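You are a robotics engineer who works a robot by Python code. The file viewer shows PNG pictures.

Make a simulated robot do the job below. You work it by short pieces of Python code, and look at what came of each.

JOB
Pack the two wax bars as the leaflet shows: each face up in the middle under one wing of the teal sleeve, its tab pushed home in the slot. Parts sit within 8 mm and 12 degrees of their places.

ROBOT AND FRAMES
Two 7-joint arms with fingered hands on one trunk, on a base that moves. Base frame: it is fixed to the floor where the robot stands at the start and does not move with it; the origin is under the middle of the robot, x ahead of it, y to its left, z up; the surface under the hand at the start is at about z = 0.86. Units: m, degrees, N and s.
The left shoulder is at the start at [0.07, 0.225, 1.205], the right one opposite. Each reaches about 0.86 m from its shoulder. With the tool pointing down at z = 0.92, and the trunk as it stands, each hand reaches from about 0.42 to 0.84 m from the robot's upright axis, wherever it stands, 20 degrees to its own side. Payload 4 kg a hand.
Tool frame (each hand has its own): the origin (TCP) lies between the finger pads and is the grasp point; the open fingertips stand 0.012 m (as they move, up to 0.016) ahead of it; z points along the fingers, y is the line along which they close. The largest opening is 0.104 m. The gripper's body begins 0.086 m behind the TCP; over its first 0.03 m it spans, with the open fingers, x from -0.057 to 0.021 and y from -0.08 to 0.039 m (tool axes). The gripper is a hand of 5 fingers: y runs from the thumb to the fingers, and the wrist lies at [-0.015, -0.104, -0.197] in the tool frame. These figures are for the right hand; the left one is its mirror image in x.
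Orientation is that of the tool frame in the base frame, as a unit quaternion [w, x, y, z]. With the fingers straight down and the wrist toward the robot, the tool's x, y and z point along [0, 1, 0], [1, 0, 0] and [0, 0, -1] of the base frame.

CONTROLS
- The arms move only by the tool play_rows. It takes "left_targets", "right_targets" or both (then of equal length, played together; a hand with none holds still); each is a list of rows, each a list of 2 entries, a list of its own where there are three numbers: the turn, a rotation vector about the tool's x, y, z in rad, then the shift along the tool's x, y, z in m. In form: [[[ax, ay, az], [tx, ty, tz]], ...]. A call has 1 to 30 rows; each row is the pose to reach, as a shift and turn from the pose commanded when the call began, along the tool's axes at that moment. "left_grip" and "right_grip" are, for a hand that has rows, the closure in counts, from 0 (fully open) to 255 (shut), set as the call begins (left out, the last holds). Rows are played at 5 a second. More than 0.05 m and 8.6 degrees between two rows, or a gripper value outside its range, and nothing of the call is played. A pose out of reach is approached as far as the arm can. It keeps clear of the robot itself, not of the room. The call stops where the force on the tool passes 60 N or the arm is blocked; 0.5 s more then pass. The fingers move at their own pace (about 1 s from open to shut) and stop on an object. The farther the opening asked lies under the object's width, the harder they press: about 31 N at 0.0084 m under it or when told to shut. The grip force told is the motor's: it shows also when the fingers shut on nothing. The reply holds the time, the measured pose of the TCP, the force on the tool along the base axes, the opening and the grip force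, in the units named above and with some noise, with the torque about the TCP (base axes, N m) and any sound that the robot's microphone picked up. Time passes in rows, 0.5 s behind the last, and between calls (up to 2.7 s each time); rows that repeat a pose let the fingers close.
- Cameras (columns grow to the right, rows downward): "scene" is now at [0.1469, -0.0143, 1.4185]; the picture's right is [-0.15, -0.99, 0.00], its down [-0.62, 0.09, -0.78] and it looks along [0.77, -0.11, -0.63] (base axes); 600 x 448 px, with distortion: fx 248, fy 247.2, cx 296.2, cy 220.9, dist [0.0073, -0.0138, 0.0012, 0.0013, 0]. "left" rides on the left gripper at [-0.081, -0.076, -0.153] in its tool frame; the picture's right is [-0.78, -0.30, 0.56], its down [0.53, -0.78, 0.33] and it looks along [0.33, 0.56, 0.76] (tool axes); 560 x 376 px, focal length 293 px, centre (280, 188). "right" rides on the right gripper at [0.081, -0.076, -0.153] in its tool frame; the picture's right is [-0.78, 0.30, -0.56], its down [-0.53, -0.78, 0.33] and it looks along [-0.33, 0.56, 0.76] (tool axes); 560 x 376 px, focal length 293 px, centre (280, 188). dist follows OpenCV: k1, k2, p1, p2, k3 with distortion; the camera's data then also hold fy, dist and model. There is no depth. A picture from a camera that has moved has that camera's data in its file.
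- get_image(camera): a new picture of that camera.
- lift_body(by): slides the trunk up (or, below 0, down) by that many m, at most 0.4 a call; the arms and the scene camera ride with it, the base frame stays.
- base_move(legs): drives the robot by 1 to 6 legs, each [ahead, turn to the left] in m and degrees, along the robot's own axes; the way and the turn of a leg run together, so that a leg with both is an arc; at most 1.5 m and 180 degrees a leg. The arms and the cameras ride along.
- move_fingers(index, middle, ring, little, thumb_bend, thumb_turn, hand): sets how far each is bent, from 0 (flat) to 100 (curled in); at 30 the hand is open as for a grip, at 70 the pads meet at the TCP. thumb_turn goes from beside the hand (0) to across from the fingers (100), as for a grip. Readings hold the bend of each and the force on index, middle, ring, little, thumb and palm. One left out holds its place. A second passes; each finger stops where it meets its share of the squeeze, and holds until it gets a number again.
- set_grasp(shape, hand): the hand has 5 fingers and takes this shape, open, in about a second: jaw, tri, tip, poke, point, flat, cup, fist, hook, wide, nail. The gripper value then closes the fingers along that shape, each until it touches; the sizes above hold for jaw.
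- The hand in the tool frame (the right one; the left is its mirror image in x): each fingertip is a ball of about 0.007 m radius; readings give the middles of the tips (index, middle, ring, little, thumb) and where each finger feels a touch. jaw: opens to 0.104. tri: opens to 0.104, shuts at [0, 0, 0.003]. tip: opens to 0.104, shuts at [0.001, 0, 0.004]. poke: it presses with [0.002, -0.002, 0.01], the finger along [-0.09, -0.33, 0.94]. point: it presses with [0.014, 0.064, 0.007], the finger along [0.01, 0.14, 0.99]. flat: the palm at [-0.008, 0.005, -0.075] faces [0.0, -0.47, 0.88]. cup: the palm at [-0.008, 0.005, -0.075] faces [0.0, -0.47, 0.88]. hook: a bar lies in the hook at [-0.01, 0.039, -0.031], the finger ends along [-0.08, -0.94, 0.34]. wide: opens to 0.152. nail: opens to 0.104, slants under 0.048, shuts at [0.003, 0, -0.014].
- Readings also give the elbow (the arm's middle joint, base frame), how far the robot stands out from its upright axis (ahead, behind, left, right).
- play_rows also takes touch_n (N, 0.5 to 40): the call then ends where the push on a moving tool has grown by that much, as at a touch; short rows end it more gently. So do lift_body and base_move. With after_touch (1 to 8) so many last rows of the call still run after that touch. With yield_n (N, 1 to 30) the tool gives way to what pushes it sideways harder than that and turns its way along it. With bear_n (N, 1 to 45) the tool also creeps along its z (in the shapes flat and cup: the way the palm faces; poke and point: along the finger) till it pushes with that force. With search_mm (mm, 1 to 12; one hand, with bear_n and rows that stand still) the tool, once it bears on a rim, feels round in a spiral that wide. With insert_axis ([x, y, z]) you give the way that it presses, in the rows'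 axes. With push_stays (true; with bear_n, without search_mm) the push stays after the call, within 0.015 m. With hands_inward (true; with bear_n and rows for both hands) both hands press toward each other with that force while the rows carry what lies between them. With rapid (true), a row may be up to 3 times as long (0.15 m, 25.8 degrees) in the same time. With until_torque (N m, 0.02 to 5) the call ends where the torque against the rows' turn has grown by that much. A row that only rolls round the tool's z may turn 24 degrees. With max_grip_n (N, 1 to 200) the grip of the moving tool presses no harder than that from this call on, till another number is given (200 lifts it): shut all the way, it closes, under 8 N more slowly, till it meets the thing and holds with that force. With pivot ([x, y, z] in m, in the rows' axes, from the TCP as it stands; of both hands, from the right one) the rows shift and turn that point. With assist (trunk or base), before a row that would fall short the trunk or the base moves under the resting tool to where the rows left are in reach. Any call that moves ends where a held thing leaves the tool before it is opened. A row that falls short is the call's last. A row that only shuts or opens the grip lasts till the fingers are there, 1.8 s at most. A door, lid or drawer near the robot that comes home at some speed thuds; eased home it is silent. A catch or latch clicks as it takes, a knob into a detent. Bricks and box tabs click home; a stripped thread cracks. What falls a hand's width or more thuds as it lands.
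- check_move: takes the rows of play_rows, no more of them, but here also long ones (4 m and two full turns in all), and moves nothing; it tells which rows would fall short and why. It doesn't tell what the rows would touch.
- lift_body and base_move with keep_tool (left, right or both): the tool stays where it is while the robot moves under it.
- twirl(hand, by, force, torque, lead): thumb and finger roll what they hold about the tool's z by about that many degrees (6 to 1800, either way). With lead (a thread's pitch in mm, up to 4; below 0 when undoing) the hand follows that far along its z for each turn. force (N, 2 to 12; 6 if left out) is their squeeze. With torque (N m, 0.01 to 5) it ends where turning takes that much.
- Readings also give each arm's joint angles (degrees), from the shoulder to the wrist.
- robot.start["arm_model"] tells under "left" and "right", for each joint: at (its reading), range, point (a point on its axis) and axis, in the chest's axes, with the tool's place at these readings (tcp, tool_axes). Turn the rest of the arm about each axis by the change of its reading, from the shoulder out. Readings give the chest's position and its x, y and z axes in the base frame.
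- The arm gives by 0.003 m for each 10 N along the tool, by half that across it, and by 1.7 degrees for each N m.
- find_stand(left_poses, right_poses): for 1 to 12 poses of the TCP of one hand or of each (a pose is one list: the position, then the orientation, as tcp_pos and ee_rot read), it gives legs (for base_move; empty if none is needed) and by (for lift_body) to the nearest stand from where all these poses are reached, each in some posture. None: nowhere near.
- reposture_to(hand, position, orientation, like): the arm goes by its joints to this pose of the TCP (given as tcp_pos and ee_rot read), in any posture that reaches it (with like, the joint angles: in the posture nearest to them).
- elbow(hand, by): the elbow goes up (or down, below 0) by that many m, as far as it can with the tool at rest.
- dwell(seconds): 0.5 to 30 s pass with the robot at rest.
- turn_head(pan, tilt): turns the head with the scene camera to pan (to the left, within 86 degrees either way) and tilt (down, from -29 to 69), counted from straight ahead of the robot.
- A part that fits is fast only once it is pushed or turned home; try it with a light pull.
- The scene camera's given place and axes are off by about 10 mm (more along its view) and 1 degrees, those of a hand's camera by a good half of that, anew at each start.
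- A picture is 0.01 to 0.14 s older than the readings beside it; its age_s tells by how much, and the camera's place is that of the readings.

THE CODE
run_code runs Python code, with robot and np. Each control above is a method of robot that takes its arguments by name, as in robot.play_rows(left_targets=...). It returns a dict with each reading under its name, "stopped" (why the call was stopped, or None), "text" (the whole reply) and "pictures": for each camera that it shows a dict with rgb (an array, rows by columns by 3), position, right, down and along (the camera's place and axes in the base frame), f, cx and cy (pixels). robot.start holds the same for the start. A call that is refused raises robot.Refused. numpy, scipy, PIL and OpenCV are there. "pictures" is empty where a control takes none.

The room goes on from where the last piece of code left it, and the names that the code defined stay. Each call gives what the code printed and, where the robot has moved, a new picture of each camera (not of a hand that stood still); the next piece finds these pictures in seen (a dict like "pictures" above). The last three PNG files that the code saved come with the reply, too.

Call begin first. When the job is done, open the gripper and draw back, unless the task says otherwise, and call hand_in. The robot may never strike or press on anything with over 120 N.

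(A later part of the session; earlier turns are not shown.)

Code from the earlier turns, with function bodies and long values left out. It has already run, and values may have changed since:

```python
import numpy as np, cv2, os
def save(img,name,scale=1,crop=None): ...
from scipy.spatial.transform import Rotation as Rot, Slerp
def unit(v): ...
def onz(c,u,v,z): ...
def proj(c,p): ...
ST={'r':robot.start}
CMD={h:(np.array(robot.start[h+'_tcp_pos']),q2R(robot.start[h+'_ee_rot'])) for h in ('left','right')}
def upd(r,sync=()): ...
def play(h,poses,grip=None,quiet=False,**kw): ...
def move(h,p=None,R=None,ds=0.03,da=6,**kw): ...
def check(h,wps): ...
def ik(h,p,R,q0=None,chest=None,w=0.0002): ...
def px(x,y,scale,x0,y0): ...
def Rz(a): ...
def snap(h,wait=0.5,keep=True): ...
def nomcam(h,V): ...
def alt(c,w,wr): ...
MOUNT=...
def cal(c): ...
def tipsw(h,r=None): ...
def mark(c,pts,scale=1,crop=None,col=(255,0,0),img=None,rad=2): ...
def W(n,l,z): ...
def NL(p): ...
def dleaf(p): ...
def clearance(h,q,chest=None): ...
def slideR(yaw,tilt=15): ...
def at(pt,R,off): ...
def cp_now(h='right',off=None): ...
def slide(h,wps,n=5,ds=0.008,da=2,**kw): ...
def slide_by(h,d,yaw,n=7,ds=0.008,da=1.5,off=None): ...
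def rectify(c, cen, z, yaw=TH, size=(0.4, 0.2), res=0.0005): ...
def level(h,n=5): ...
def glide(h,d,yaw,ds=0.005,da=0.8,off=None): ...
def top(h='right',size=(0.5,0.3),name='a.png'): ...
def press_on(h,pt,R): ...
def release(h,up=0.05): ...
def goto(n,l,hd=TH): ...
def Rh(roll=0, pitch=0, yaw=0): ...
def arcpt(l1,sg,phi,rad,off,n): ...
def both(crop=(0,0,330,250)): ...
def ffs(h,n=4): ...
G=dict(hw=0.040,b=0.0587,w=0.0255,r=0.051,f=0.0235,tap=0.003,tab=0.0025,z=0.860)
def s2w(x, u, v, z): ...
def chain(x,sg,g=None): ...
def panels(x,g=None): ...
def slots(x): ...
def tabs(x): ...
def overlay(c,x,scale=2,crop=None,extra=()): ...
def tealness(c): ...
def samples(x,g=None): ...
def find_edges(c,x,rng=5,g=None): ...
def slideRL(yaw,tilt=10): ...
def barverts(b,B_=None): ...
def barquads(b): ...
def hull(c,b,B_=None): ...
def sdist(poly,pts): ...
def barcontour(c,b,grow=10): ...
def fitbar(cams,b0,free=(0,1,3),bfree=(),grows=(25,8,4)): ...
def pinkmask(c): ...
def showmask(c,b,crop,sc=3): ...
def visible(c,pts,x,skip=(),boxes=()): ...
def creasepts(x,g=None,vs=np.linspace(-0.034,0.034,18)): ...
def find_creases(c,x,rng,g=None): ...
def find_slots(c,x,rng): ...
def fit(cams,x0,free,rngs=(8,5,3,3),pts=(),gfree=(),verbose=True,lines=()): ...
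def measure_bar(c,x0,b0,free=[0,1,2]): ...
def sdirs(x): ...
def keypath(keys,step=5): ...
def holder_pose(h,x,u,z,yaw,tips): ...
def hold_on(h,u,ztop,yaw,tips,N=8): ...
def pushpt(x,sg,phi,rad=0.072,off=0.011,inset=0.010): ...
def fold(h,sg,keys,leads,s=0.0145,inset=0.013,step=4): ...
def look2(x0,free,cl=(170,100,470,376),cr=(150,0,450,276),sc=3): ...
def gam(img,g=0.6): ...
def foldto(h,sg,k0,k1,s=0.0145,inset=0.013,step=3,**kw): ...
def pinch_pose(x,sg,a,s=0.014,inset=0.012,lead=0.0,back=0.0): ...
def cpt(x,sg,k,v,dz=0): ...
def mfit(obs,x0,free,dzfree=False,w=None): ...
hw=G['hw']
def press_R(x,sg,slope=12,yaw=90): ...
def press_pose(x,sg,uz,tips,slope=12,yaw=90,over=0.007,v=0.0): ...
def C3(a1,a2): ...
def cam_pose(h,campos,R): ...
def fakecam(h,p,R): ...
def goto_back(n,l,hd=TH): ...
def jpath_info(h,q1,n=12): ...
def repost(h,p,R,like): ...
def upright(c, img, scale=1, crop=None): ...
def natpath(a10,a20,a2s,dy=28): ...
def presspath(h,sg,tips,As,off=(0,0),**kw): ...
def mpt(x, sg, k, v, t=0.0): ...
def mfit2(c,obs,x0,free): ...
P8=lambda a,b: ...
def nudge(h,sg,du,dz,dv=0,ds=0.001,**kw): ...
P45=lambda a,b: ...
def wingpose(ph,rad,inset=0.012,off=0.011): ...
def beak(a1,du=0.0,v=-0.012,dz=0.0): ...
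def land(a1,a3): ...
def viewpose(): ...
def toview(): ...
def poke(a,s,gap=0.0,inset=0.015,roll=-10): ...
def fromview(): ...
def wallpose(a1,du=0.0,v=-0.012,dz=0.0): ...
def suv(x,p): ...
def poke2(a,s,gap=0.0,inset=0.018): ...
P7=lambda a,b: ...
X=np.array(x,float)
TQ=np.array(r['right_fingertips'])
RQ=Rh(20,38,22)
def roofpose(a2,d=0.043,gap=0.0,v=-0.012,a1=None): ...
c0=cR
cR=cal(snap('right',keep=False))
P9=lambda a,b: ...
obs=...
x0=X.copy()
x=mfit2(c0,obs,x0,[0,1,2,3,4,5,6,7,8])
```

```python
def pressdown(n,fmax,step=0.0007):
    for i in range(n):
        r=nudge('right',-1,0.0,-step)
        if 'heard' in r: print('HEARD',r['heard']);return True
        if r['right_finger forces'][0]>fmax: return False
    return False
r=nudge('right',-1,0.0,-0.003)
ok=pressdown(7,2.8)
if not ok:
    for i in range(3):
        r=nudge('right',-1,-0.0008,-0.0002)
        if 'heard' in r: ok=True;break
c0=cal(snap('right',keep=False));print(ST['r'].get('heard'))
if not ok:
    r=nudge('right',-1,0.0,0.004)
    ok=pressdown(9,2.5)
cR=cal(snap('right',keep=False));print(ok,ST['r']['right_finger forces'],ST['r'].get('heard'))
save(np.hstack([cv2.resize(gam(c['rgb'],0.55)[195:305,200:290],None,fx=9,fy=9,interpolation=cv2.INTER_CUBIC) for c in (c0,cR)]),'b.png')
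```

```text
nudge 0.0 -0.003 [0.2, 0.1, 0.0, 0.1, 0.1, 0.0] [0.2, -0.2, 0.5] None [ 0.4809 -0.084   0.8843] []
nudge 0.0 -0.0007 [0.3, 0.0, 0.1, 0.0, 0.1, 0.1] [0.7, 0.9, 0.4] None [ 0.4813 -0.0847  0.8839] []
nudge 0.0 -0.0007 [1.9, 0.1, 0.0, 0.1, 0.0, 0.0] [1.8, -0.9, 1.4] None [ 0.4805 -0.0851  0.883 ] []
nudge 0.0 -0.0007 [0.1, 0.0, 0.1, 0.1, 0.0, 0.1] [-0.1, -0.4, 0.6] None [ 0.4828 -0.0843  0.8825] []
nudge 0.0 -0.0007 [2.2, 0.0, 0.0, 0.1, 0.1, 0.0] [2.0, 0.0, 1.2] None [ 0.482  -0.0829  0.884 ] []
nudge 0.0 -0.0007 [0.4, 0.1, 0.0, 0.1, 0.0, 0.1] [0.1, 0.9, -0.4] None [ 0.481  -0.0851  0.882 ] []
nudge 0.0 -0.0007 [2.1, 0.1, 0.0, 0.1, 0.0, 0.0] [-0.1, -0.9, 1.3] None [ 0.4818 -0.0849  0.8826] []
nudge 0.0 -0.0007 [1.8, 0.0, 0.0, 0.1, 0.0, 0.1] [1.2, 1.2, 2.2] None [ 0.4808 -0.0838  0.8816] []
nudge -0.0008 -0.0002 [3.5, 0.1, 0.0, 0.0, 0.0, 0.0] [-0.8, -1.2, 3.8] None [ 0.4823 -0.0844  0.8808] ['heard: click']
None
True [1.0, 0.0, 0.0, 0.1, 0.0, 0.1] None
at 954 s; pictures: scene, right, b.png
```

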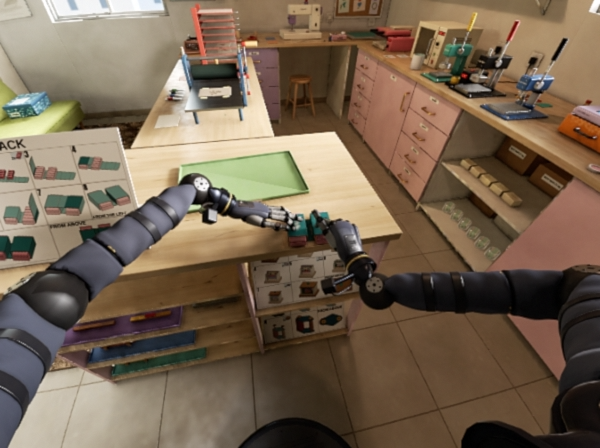

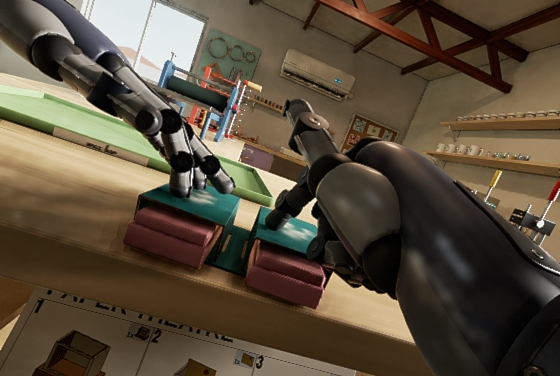

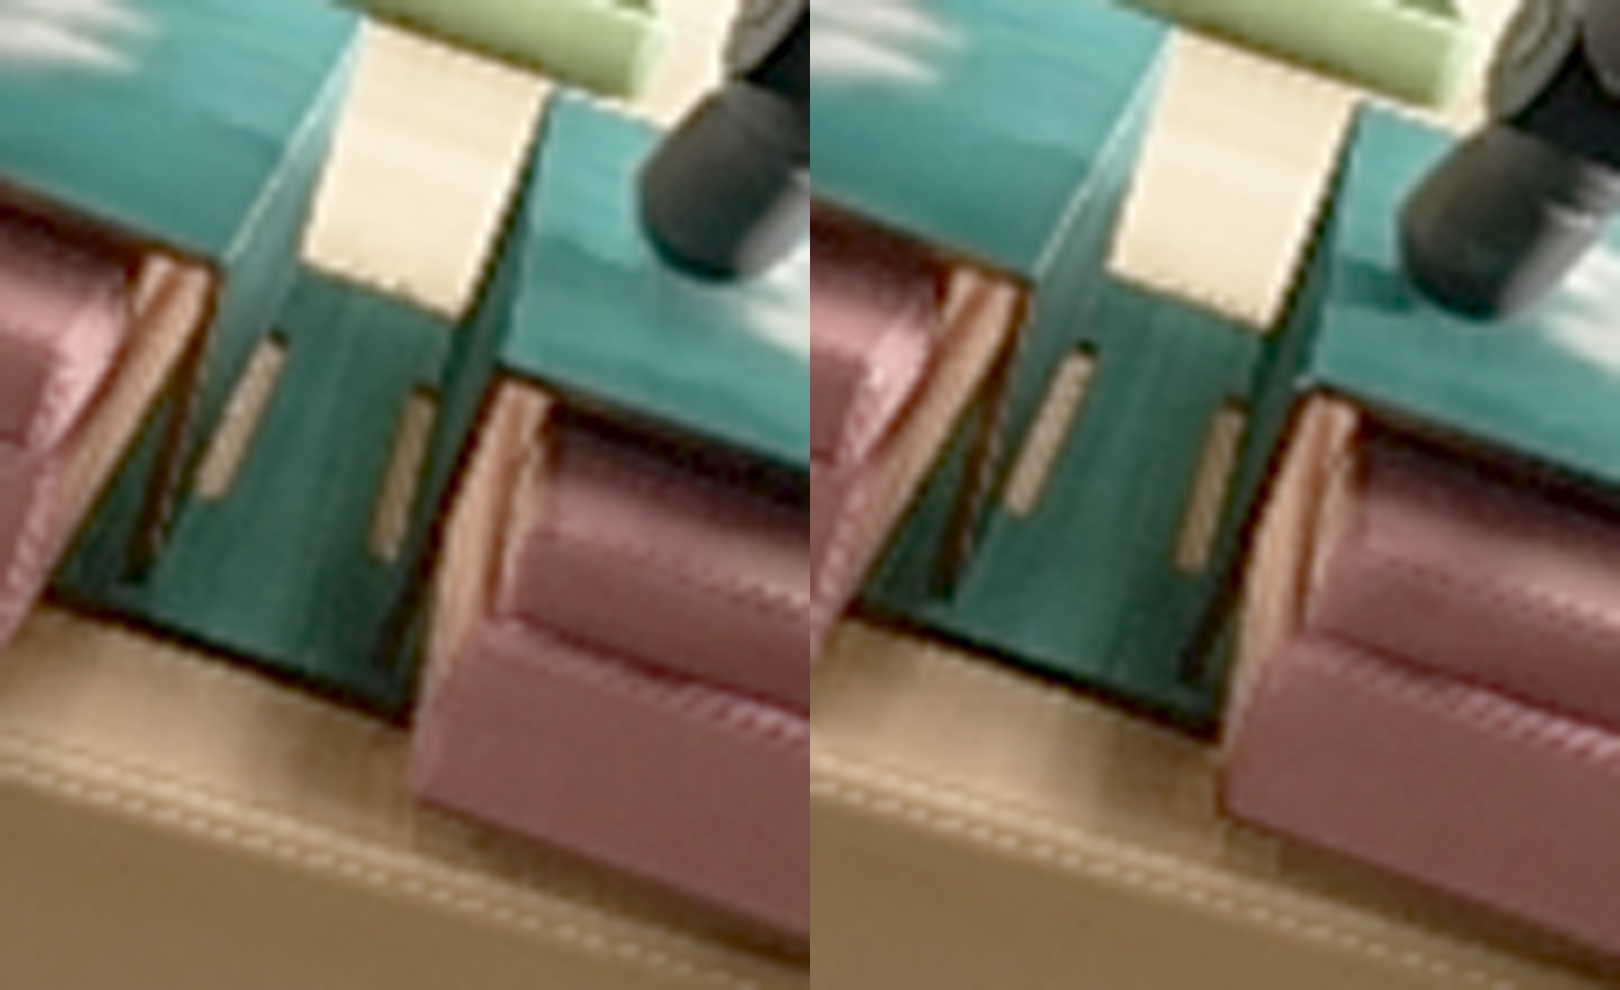

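```python
r=nudge('right',-1,0.0,0.008,ds=0.002)
r=nudge('right',-1,0.0,0.02,ds=0.006)
c0=cal(snap('right',keep=False));print(ST['r'].get('heard'))
r=nudge('left',1,0.0,0.008,ds=0.002)
r=nudge('left',1,0.0,0.05,ds=0.012)
r=upd(robot.dwell(seconds=2));print(r.get('heard'))
cR=cal(snap('right',keep=False));cL=cal(snap('left',keep=False))
save(gam(cR['rgb'],0.6),'b.png',scale=5,crop=(100,200,350,376));save(gam(cL['rgb'],0.7),'a.png',scale=4,crop=(160,80,380,300))
```

```text
nudge 0.0 0.008 [0.0, 0.1, 0.1, 0.1, 0.1, 0.0] [0.0, -0.9, -0.4] None [ 0.4824 -0.0852  0.8883] []
nudge 0.0 0.02 [0.0, 0.0, 0.0, 0.0, 0.0, 0.0] [0.6, 0.0, 0.3] None [ 0.4823 -0.0856  0.9077] []
None
nudge 0.0 0.008 [0.1, 0.1, 0.0, 0.0, 0.0, 0.0] [0.0, -0.8, -0.4] None [0.489  0.0598 0.871 ] []
nudge 0.0 0.05 [0.0, 0.1, 0.0, 0.0, 0.1, 0.0] [0.4, 0.0, -0.3] None [0.4896 0.0602 0.9182] []
None
at 962 s; pictures: scene, right, left, b.png, a.png
```

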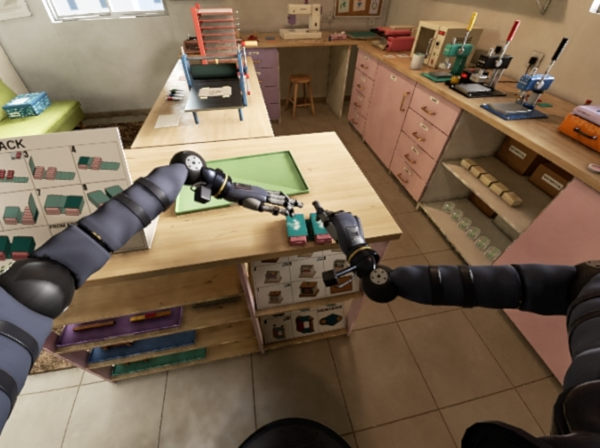

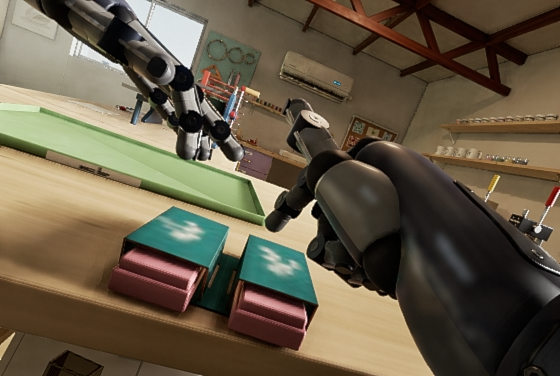

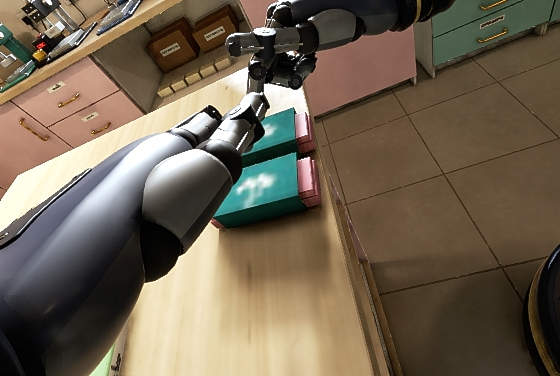

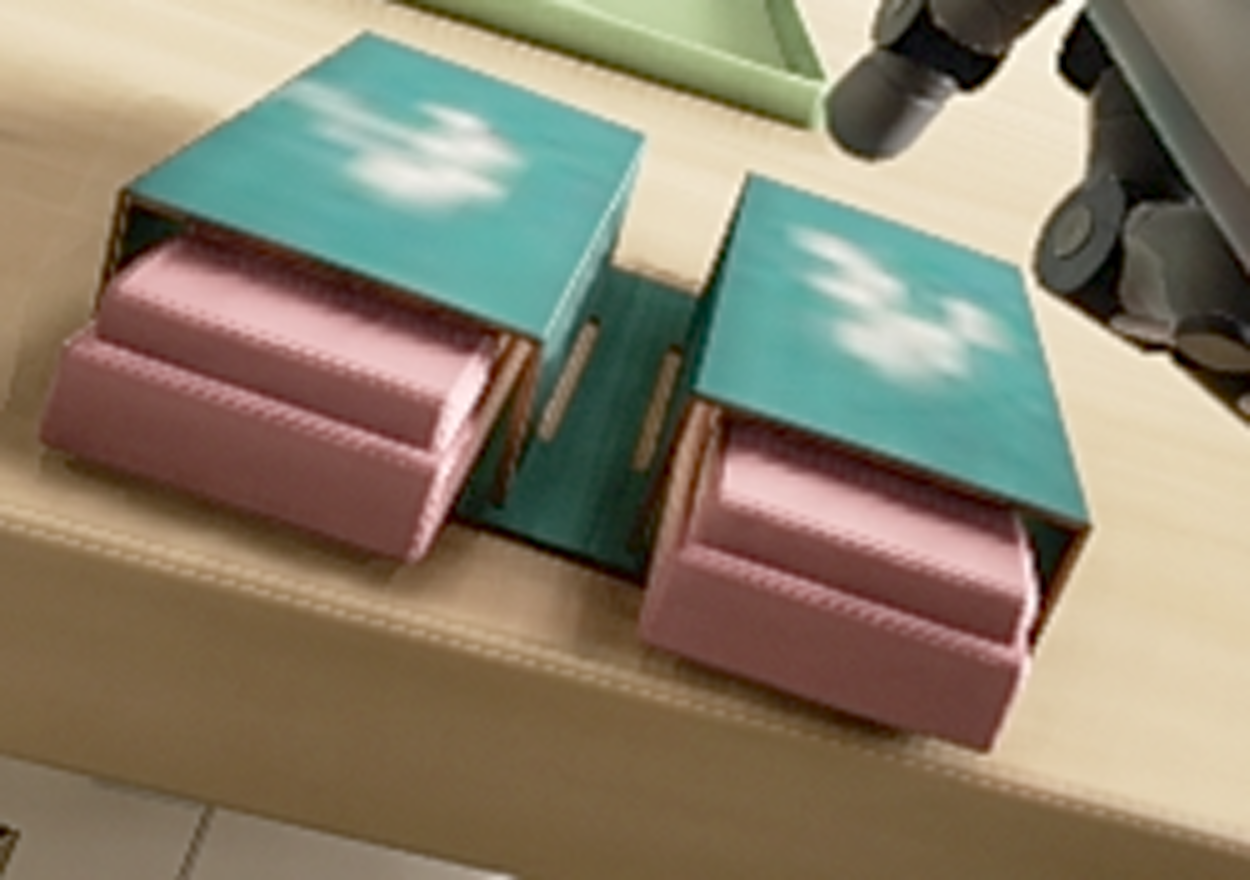

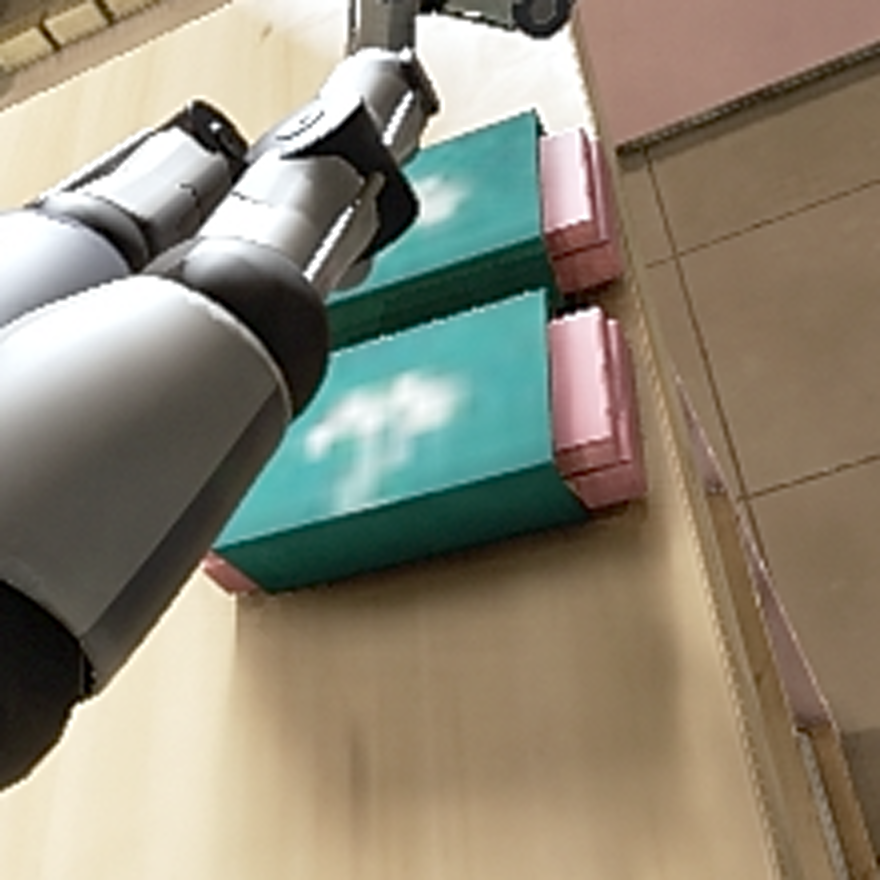

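```python
P5=lambda a,b:px(a,b,5,100,200)
obs=[(lambda x:s2w(x,-0.0059,-0.019,G['z']),P5(632,470)),(lambda x:s2w(x,-0.0059,0.019,G['z']),P5(668,345)),(lambda x:s2w(x,0.0059,-0.019,G['z']),P5(550,442)),(lambda x:s2w(x,0.0059,0.019,G['z']),P5(603,319)),
 (lambda x:mpt(x,-1,2,-hw),P5(695,398)),(lambda x:mpt(x,-1,3,-hw+0.003),P5(637,552)),(lambda x:mpt(x,-1,2,hw,0.001),P5(750,172)),(lambda x:mpt(x,-1,1,hw,0.001),P5(1020,268)),(lambda x:mpt(x,-1,1,-hw),P5(1087,528)),
 (lambda x:mpt(x,1,2,-hw),P5(538,340)),(lambda x:mpt(x,1,2,hw,0.001),P5(645,133)),(lambda x:mpt(x,1,3,-hw+0.003),P5(497,505)),(lambda x:mpt(x,1,1,-hw),P5(126,193)),(lambda x:mpt(x,1,1,hw,0.001),P5(366,31))]
x0=x.copy()
x=mfit2(cR,obs,x0,[0,1,2,3,4,5,6,7,8]);print(np.round(chain(x,1)*1000,1),np.round(chain(x,-1)*1000,1));X=np.array(x)
for uv in [(40,440),(412,563),(641,636),(990,751)]:
    q=P5(*uv);print('bar bottom corner',suv(x,onz(cR,q[0],q[1],G['z'])))
for uv in [(200,580),(1100,830)]:
    q=P5(*uv);print('table edge',NL(onz(cR,q[0],q[1],0.858)))
```

```text
[ 0.512  -0.0623] [-4.6 84.9 95.8 85.9 88.4 92.6 91.5] res [ 0.2 -0.8  0.5  0.   0.1 -0.8 -0.4  0.3 -0.9 -0.6 -0.1  0.4 -0.3 -0.4  1.1  0.6  0.6 -0.3  1.1  0.5  0.8  0.  -0.   0.1 -0.6 -0.5 -1.4 -0. ]
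[[58.7  0. ]
 [61.  25.4]
 [10.  24.7]
 [ 8.6  1.3]
 [ 8.5 -1.2]] [[58.7  0. ]
 [59.4 25.5]
 [ 8.4 24.6]
 [ 9.4  1.1]
 [ 9.5 -1.4]]
bar bottom corner [ 56.9 -53.1   0. ]
bar bottom corner [ 14.5 -52.9   0. ]
bar bottom corner [-12.4 -52.4   0. ]
bar bottom corner [-55.1 -52.1   0. ]
table edge [ 0.4528 -0.0237  0.858 ]
table edge [ 0.4515 -0.1273  0.858 ]
at 962 s; pictures: none, as the robot has not moved
```

```python
p,R=CMD['right'];r=move('right',p+W(-0.05,-0.02,0.04),R,ds=0.02,quiet=True)
r=nudge('left',1,-0.008,-0.045,ds=0.01)
for i in range(14):
    r=nudge('left',1,0.0,-0.001)
    f=r['left_finger forces']
    if f[0]+f[2]>3.5: break
print([suv(X,t) for t in tipsw('left')[:3]])
c0=cal(snap('right',keep=False))
p,R=CMD['left'];ctr=s2w(X,0,0,0.88);poses=[]
for t in np.linspace(0.1,1,10):
    dR=Rz(2.0*t);poses.append((ctr+dR@(p-ctr)+W(0.02*t,0,0),dR@R))
r=play('left',poses)
cR=cal(snap('right',keep=False));x0=X.copy();x0[0]+=0.02;x0[2]+=2
save(np.hstack([overlay(c0,X,3,(100,176,400,376)),overlay(cR,x0,3,(100,176,400,376))]),'a.png')
```

```text
nudge -0.008 -0.045 [0.1, 0.0, 0.0, 0.1, 0.1, 0.0] [0.0, 0.3, -0.5] None [0.489  0.0511 0.8752] []
nudge 0.0 -0.001 [0.0, 0.1, 0.1, 0.0, 0.0, 0.0] [0.8, -0.5, 0.4] None [0.4893 0.0508 0.8744] []
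nudge 0.0 -0.001 [0.1, 0.0, 0.0, 0.1, 0.0, 0.0] [-0.6, 0.3, -0.4] None [0.4901 0.0508 0.8741] []
nudge 0.0 -0.001 [0.0, 0.1, 0.0, 0.0, 0.0, 0.1] [-0.7, -0.2, -1.1] None [0.4901 0.052  0.8732] []
nudge 0.0 -0.001 [0.0, 0.0, 0.1, 0.0, 0.1, 0.0] [0.0, -0.7, -0.5] None [0.4891 0.0511 0.873 ] []
nudge 0.0 -0.001 [0.0, 0.1, 0.1, 0.1, 0.0, 0.0] [-0.3, 0.0, -0.4] None [0.489  0.0518 0.8704] []
nudge 0.0 -0.001 [0.1, 0.0, 0.0, 0.0, 0.1, 0.1] [0.2, -0.1, 0.0] None [0.4883 0.0513 0.8711] []
nudge 0.0 -0.001 [0.1, 0.1, 0.3, 0.1, 0.0, 0.0] [-0.6, -0.4, 0.5] None [0.4878 0.0513 0.8689] []
nudge 0.0 -0.001 [0.0, 0.0, 1.3, 0.0, 0.1, 0.1] [0.0, 0.7, 1.4] None [0.4887 0.0523 0.8693] []
nudge 0.0 -0.001 [0.0, 0.0, 3.2, 0.0, 0.0, 0.1] [-0.8, 0.1, 2.9] None [0.4881 0.051  0.8683] []
nudge 0.0 -0.001 [0.0, 0.0, 3.6, 0.0, 0.0, 0.1] [0.6, 1.6, 3.7] None [0.4887 0.0507 0.868 ] []
[array([ 40.5, -19.3,  34.4]), array([14.9,  7. , 41.6]), array([39.2, 17.5, 31.3])]
t 974.8 stopped: None
  left p [0.4906, -0.1238, 0.8671] q [0.076, 0.985, -0.085, -0.129] F [0.1, 0.3, 2.4] w 0.0349 g 1.3 ff [0.0, 0.0, 2.8, 0.0, 0.0, 0.0]
   >> left_touch: [-, -, [0.0247, 0.0865, -0.0119], -, -]
at 975 s; pictures: scene, right, left, a.png
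```

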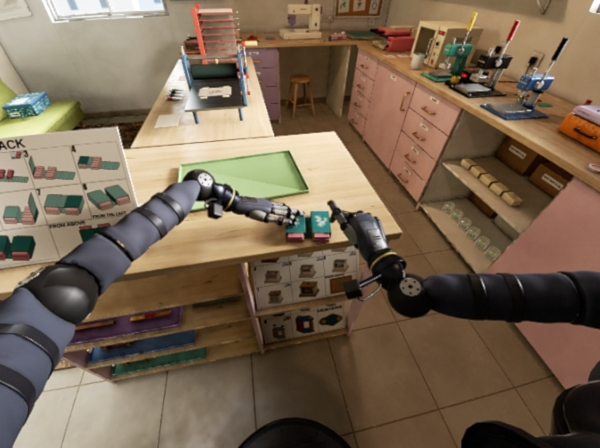

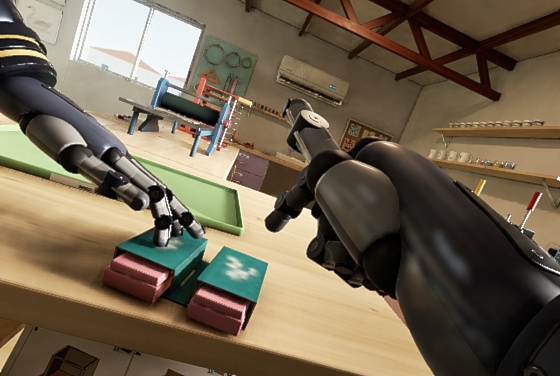

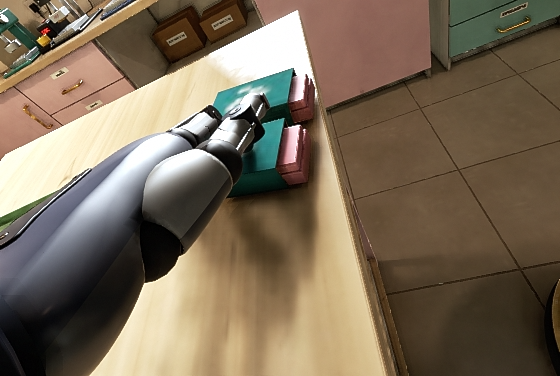

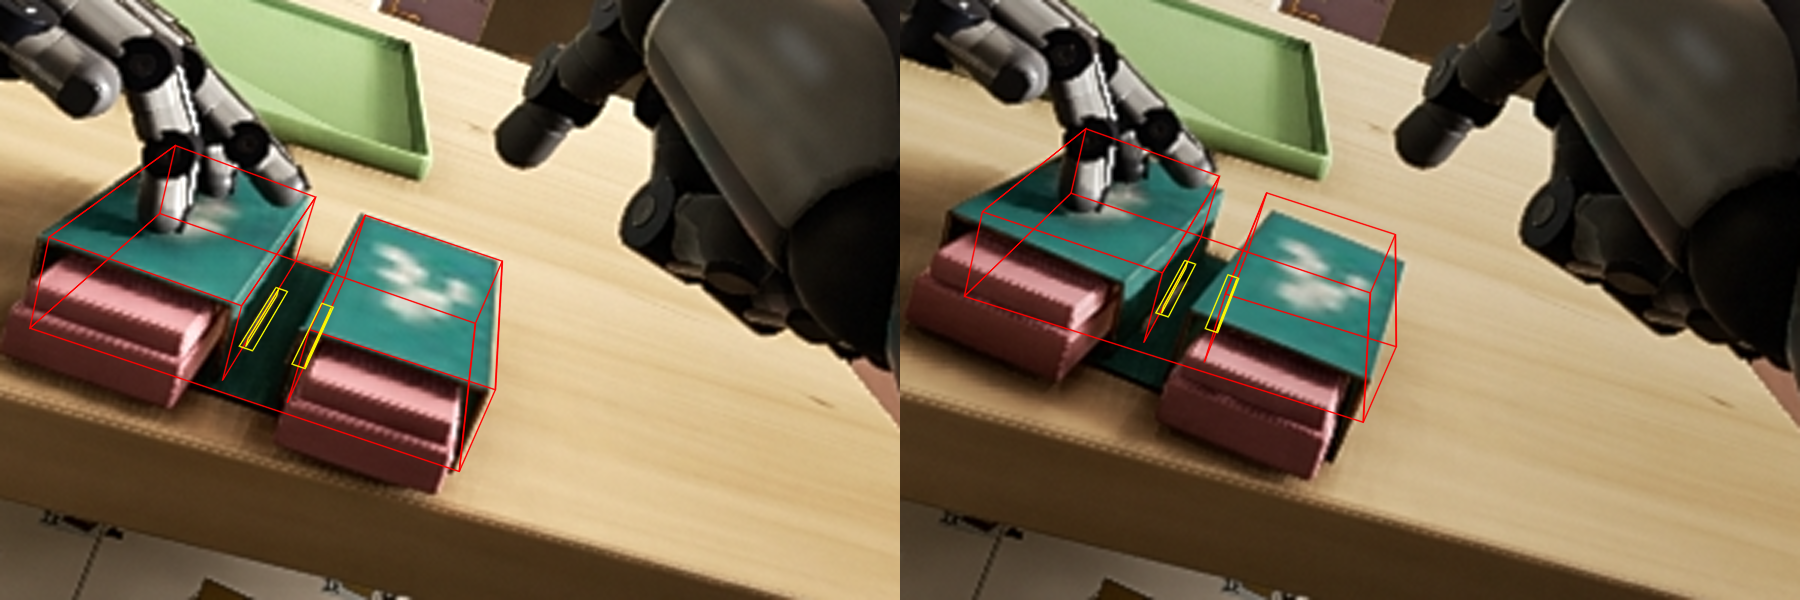

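```python
x0=X.copy();x0[0]+=0.010;x0[2]=-11
x=fit([cR],x0,[0,1,2],rngs=(12,8,5,3));X=np.array(x)
save(overlay(cR,x,3,(80,176,380,376)),'b.png')
r=move('right',*at(s2w(X,-0.036,-0.016,G['z']+0.050),RQ,TQ[0]),ds=0.012,quiet=True)
r=move('right',*at(s2w(X,-0.036,-0.016,G['z']+0.0355),RQ,TQ[0]),ds=0.003,quiet=True)
for i in range(9):
    r=nudge('right',-1,0.0,-0.001)
    if r['right_finger forces'][0]>2.2: break
print(suv(X,tipsw('right')[0]),suv(X,tipsw('left')[2]))
piv=tipsw('left')[2];tip=tipsw('right')[0];p,R=CMD['right']
r=play('right',[(p+(Rz(a)@(tip-piv)-(tip-piv)),R) for a in np.linspace(1,-X[2],10)])
cR=cal(snap('right',keep=False));x0=X.copy();c_=s2w(X,0,0,0);c_=piv+Rz(-X[2])@(c_-piv);x0[:2]=NL(c_)[:2];x0[2]=0
x=fit([cR],x0,[0,1,2],rngs=(12,8,5,3))
save(overlay(cR,x,3,(80,150,380,350)),'a.png')
```

```text
fit [ 0.5183 -0.0604] [-10.5  84.9  95.8  85.9  88.4  92.6  91.5] n [(76, 0, 0)] med 0.35 {}
nudge 0.0 -0.001 [0.1, 0.0, 0.0, 0.0, 0.0, 0.0] [-0.1, 0.1, 0.2] None [ 0.4823 -0.0982  0.8856] []
nudge 0.0 -0.001 [0.0, 0.0, 0.0, 0.1, 0.0, 0.1] [0.5, 0.6, 0.5] None [ 0.4824 -0.0992  0.8836] []
nudge 0.0 -0.001 [0.1, 0.0, 0.0, 0.0, 0.0, 0.1] [-0.3, -0.3, -0.1] None [ 0.4826 -0.1002  0.8838] []
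nudge 0.0 -0.001 [0.1, 0.0, 0.0, 0.1, 0.1, 0.0] [-0.6, 0.6, -0.4] None [ 0.483  -0.0995  0.8823] []
nudge 0.0 -0.001 [1.1, 0.0, 0.0, 0.0, 0.1, 0.1] [-0.4, -0.2, 1.4] None [ 0.4834 -0.0993  0.8814] []
nudge 0.0 -0.001 [2.1, 0.1, 0.0, 0.0, 0.0, 0.1] [0.0, 1.0, 2.0] None [ 0.4835 -0.0986  0.8807] []
nudge 0.0 -0.001 [1.3, 0.0, 0.1, 0.0, 0.0, 0.1] [-0.9, 1.1, 0.9] None [ 0.4814 -0.1     0.879 ] []
nudge 0.0 -0.001 [0.5, 0.0, 0.0, 0.1, 0.0, 0.0] [1.8, 0.5, 1.0] None [ 0.4832 -0.0987  0.879 ] []
nudge 0.0 -0.001 [5.5, 0.1, 0.1, 0.1, 0.0, 0.0] [0.5, -3.1, 6.5] None [ 0.4827 -0.0988  0.8805] []
[-34.2 -17.3  30.4] [37.6 22.8 32.5]
t 987.7 stopped: None
  right p [0.4288, -0.27, 0.8788] q [0.245, 0.725, 0.53, 0.365] F [-1.3, -0.2, 1.2] w 0.0553 g 0.8 ff [1.7, 0.0, 0.0, 0.0, 0.1, 0.0]
   >> left_touch: [-, -, [0.0257, 0.087, -0.0115], -, -]
   >> right_touch: [[0.0067, 0.0165, 0.0069], -, -, -, -]
fit [ 0.5226 -0.0614] [-12.5  84.9  95.8  85.9  88.4  92.6  91.5] n [(67, 3, 0)] med 0.31 {}
at 988 s; pictures: scene, right, b.png, a.png
```

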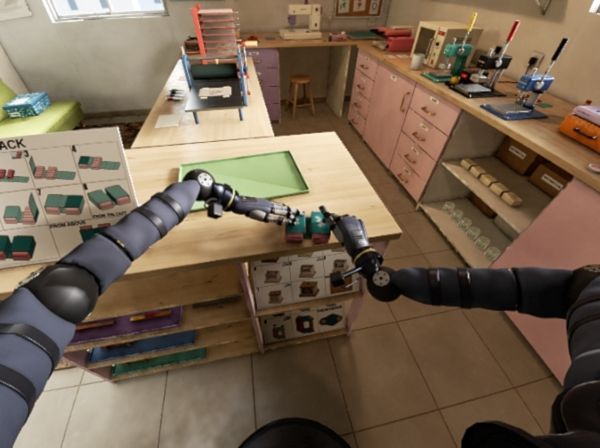

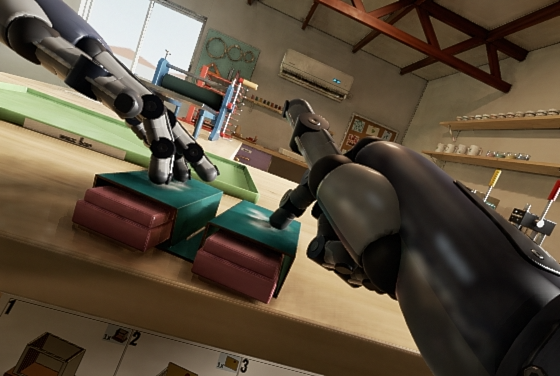

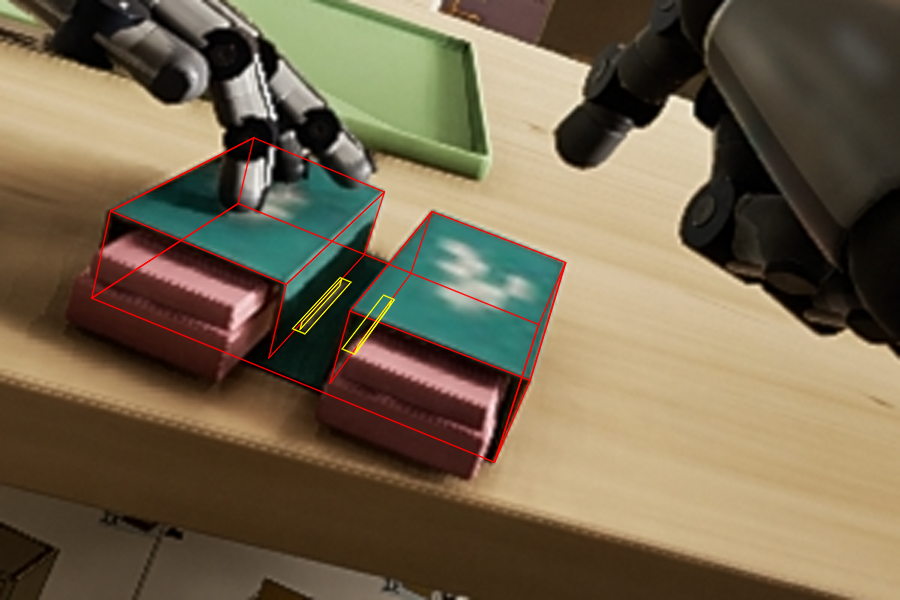

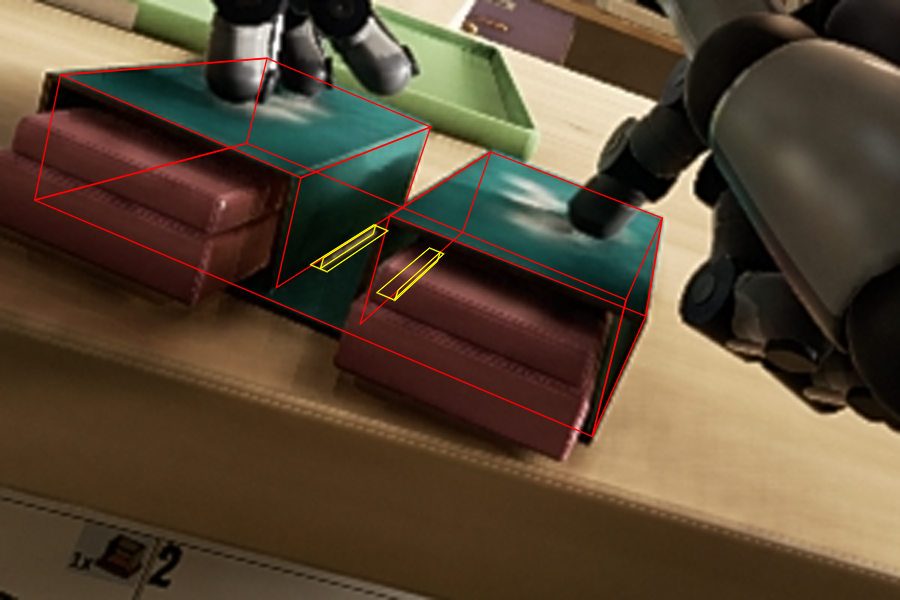

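```python
r=nudge('right',-1,0.0,0.015,ds=0.003)
r=nudge('left',1,0.0,0.008,ds=0.002);r=nudge('left',1,0.02,0.07,ds=0.015)
cR=cal(snap('right',keep=False));x=fit([cR],x,[0,1,2],rngs=(10,7,5,3));X=np.array(x)
r=move('right',*at(s2w(X,-0.018,-0.056,G['z']+0.045),RQ,TQ[0]),ds=0.01,quiet=True)
r=move('right',*at(s2w(X,-0.018,-0.056,G['z']+0.0295),RQ,TQ[0]),ds=0.003,touch_n=2.5);print(suv(X,tipsw('right')[0]))
for i in range(4):
    p,R=CMD['right'];r=move('right',p+W(0.006,0,0),R,ds=0.002,quiet=True);print(r['right_finger forces'],r.get('right_touch'),r.get('heard'))
    if max(r['right_finger forces'])>3: break
cR=cal(snap('right',keep=False));x0=X.copy();x0[0]+=0.014;x0[2]+=5;x=fit([cR],x0,[0,1,2],rngs=(12,8,5,3))
save(overlay(cR,x,4,(130,150,360,330)),'a.png')
```

```text
nudge 0.0 0.015 [0.0, 0.1, 0.0, 0.0, 0.1, 0.1] [-0.6, -0.7, -0.6] None [ 0.4953 -0.108   0.8923] []
nudge 0.0 0.008 [0.0, 0.1, 0.0, 0.1, 0.1, 0.0] [-0.2, -0.7, -0.2] None [0.5051 0.0498 0.8729] []
nudge 0.02 0.07 [0.1, 0.0, 0.1, 0.0, 0.0, 0.0] [0.1, 0.1, 0.0] None [0.5092 0.0701 0.9429] []
fit [ 0.5214 -0.06  ] [-14.4  84.9  95.8  85.9  88.4  92.6  91.5] n [(85, 3, 0)] med 0.34 {}
t 996.4 stopped: None
  right p [0.3991, -0.2173, 0.8799] q [0.244, 0.726, 0.53, 0.364] F [0.4, 0.6, 0.1] w 0.058 g 0.1 ff [0.0, 0.0, 0.1, 0.0, 0.1, 0.0]
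[-19.6 -55.5  31.2]
[0.0, 0.1, 0.1, 0.1, 0.1, 0.0] None None
[0.2, 0.0, 0.1, 0.0, 0.0, 0.0] None None
[1.1, 0.0, 0.1, 0.1, 0.0, 0.0] [[0.0044, 0.0154, 0.009], None, None, None, None] None
[0.5, 0.0, 0.1, 0.1, 0.0, 0.1] [[0.0041, 0.0138, 0.0093], None, None, None, None] None
fit [ 0.5229 -0.0596] [-11.9  84.9  95.8  85.9  88.4  92.6  91.5] n [(44, 1, 0)] med 0.42 {}
at 1003 s; pictures: scene, right, left, a.png
```

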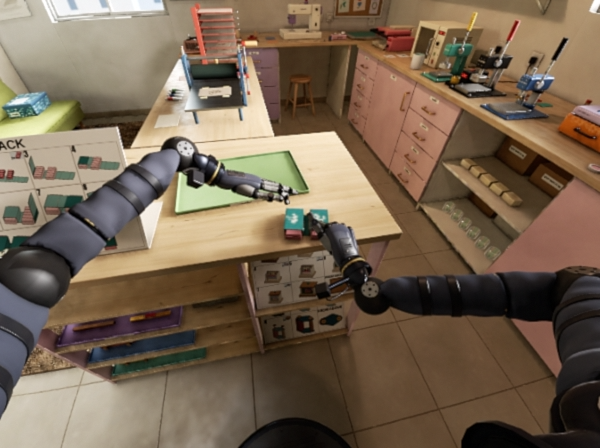

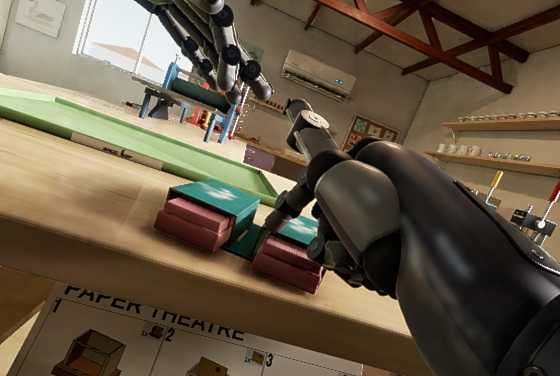

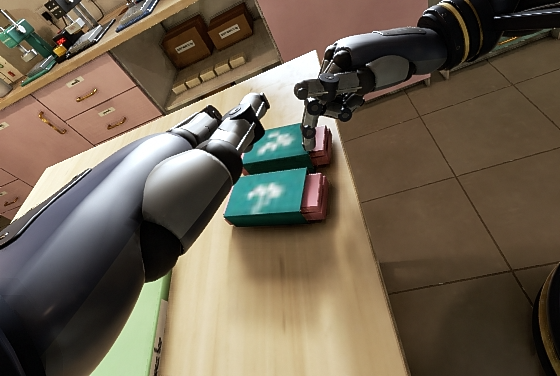

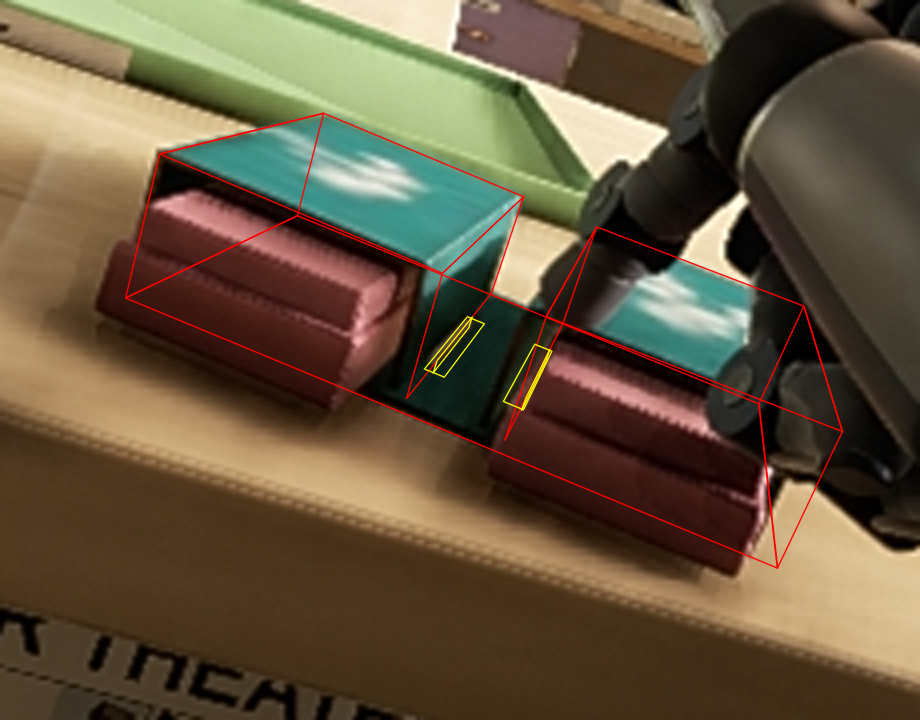

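```python
cL=cal(snap('left',keep=False));x0=X.copy();x0[0]+=0.010;x0[2]+=2
x=fit([cL,cR],x0,[0,1,2],rngs=(10,7,5,3));print(suv(x,tipsw('right')[0]))
save(np.hstack([overlay(cL,x,4,(200,80,380,260)),overlay(cR,x,4,(130,150,360,330))]),'a.png')
```

```text
fit [ 0.5315 -0.0592] [-14.3  84.9  95.8  85.9  88.4  92.6  91.5] n [(62, 6, 0), (38, 2, 0)] med 0.49 {}
[-15.2 -41.6  31.3]
at 1003 s; pictures: scene, a.png
```

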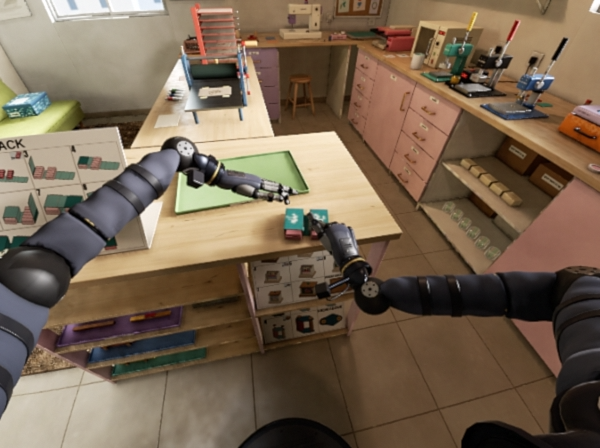

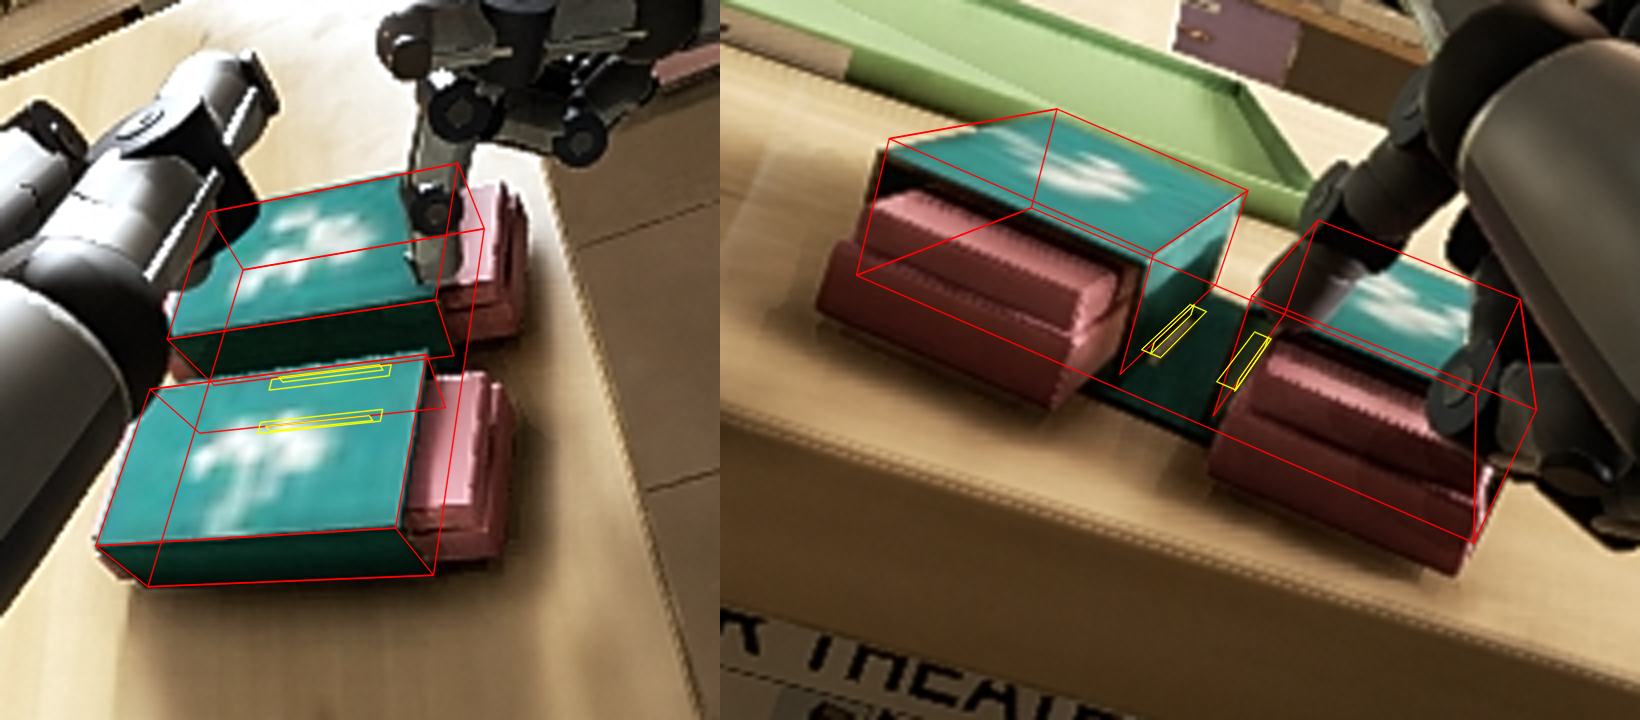

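```python
X=np.array(x)
p,R=CMD['right'];r=move('right',p+W(-0.004,0,0.012),R,ds=0.003,quiet=True)
p,R=CMD['right'];r=move('right',p+W(-0.02,-0.02,0.07),R,ds=0.02,quiet=True)
p,R=CMD['left'];r=move('left',p+W(-0.05,0.05,0.06),R,ds=0.02,quiet=True)
best=[]
for roll,pitch,yaw in ((25,80,15),(25,90,15),(35,85,0),(30,75,0),(20,95,10)):
    R=Rh(roll,pitch,yaw);p,R=cam_pose('right',s2w(X,0,-0.02,G['z']+0.21),R);c=fakecam('right',p,R);q,e,ea,pts=ik('right',p,R)
    print(roll,pitch,yaw,suv(X,p),np.round(proj(c,s2w(X,0,0,G['z']))[0]),np.round(proj(c,s2w(X,-0.06,0.05,G['z']))[0]),np.round(proj(c,s2w(X,-0.06,-0.05,G['z']))[0]),np.round(q),round(e,4))
```

```text
25 80 15 [-63.9  83.5  65.8] [ 74. 354.] [210. 315.] [117. 523.] [ 109.   41. -146.   86.  163.   12.  -22.] 0.0237
25 90 15 [-76.6  60.9  57.7] [ 87. 282.] [213. 261.] [123. 422.] [  90.   44. -101.   89.   56.  -61.   68.] 0.0
35 85 0 [-100.3   33.8   59.5] [ 71. 312.] [188. 239.] [170. 407.] [  34.    4.   -6.   98.  163.   98. -146.] 0.0
30 75 0 [-90.1  67.3  69.1] [ 64. 390.] [193. 302.] [168. 512.] [  33.    2.   -3.   98.  163.   84. -149.] 0.0
20 95 10 [-82.1  48.7  54.6] [ 96. 250.] [217. 235.] [130. 381.] [  98.   42. -111.   88.   65.  -59.   67.] 0.0
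at 1007 s; pictures: scene, right, left
```

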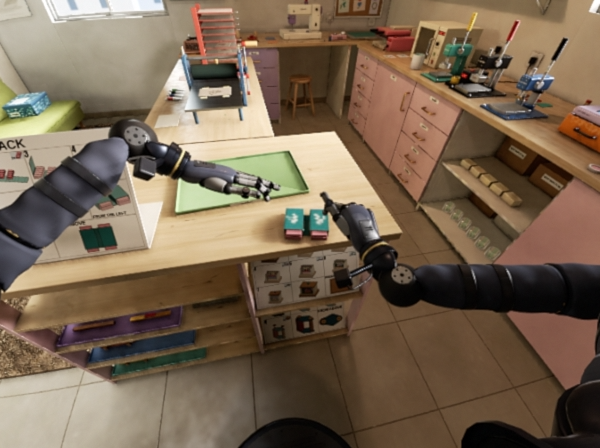

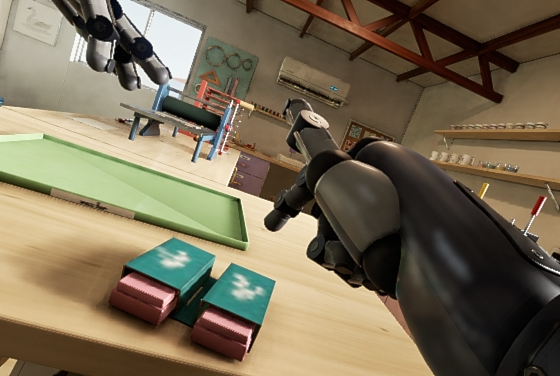

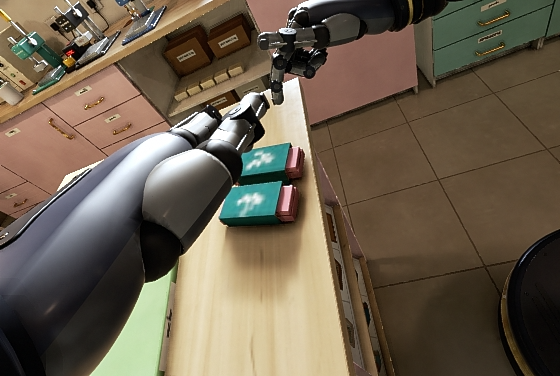

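```python
def aim(h,campos,target,pix,R0):
    d=unit(np.array([(pix[0]-279.5)/293,(pix[1]-187.5)/293,1.]));dw=R0@MOUNT[h][1]@d;want=unit(target-campos)
    ax=np.cross(dw,want);dR=Rot.from_rotvec(unit(ax)*np.arccos(np.clip(dw@want,-1,1))).as_matrix()
    return cam_pose(h,campos,dR@R0)
R0=CMD['left'][1]
p,R=aim('left',s2w(X,0.075,0.0,G['z']+0.21),s2w(X,0,0,G['z']),(385,255),R0)
TL=np.array(ST['r']['left_fingertips']);print([suv(X,p+R@t) for t in TL],suv(X,p));q,e,ea,pts=ik('left',p,R);print(np.round(q),e,clearance('left',q),np.degrees(Rot.from_matrix(R@R0.T).magnitude()))
print(check('left',[(p,R)]))
```

```text
[array([-59.6,  93.2,  65.9]), array([-79.7, 123. ,  68.1]), array([-57.8, 125.4,  58.8]), array([-31.5, 150.5,  64. ]), array([-48.8,  66.9, 106.8])] [ 9.6 66.4 47. ]
[ 80. -18. -68.   7. 108. -65. -59.] 0.038321067179584396 0.28660533549082695 7.6368976489338225
left hand would fall short: row 1 (row 1: the arm is stretched; short by 0.091 m and 3.0 degrees; no clear posture reaches the last pose from here; it does with the base 0.2 m ahead and 0.0 to the left; with assist the robot looks for a place from which the rows are in reach)
left fingertips at the last pose, as now bent (base frame): [[0.524, -0.336, 0.925], [0.538, -0.37, 0.927], [0.552, -0.353, 0.918], [0.587, -0.344, 0.923], [0.508, -0.312, 0.966]]
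at 1007 s; pictures: scene
```

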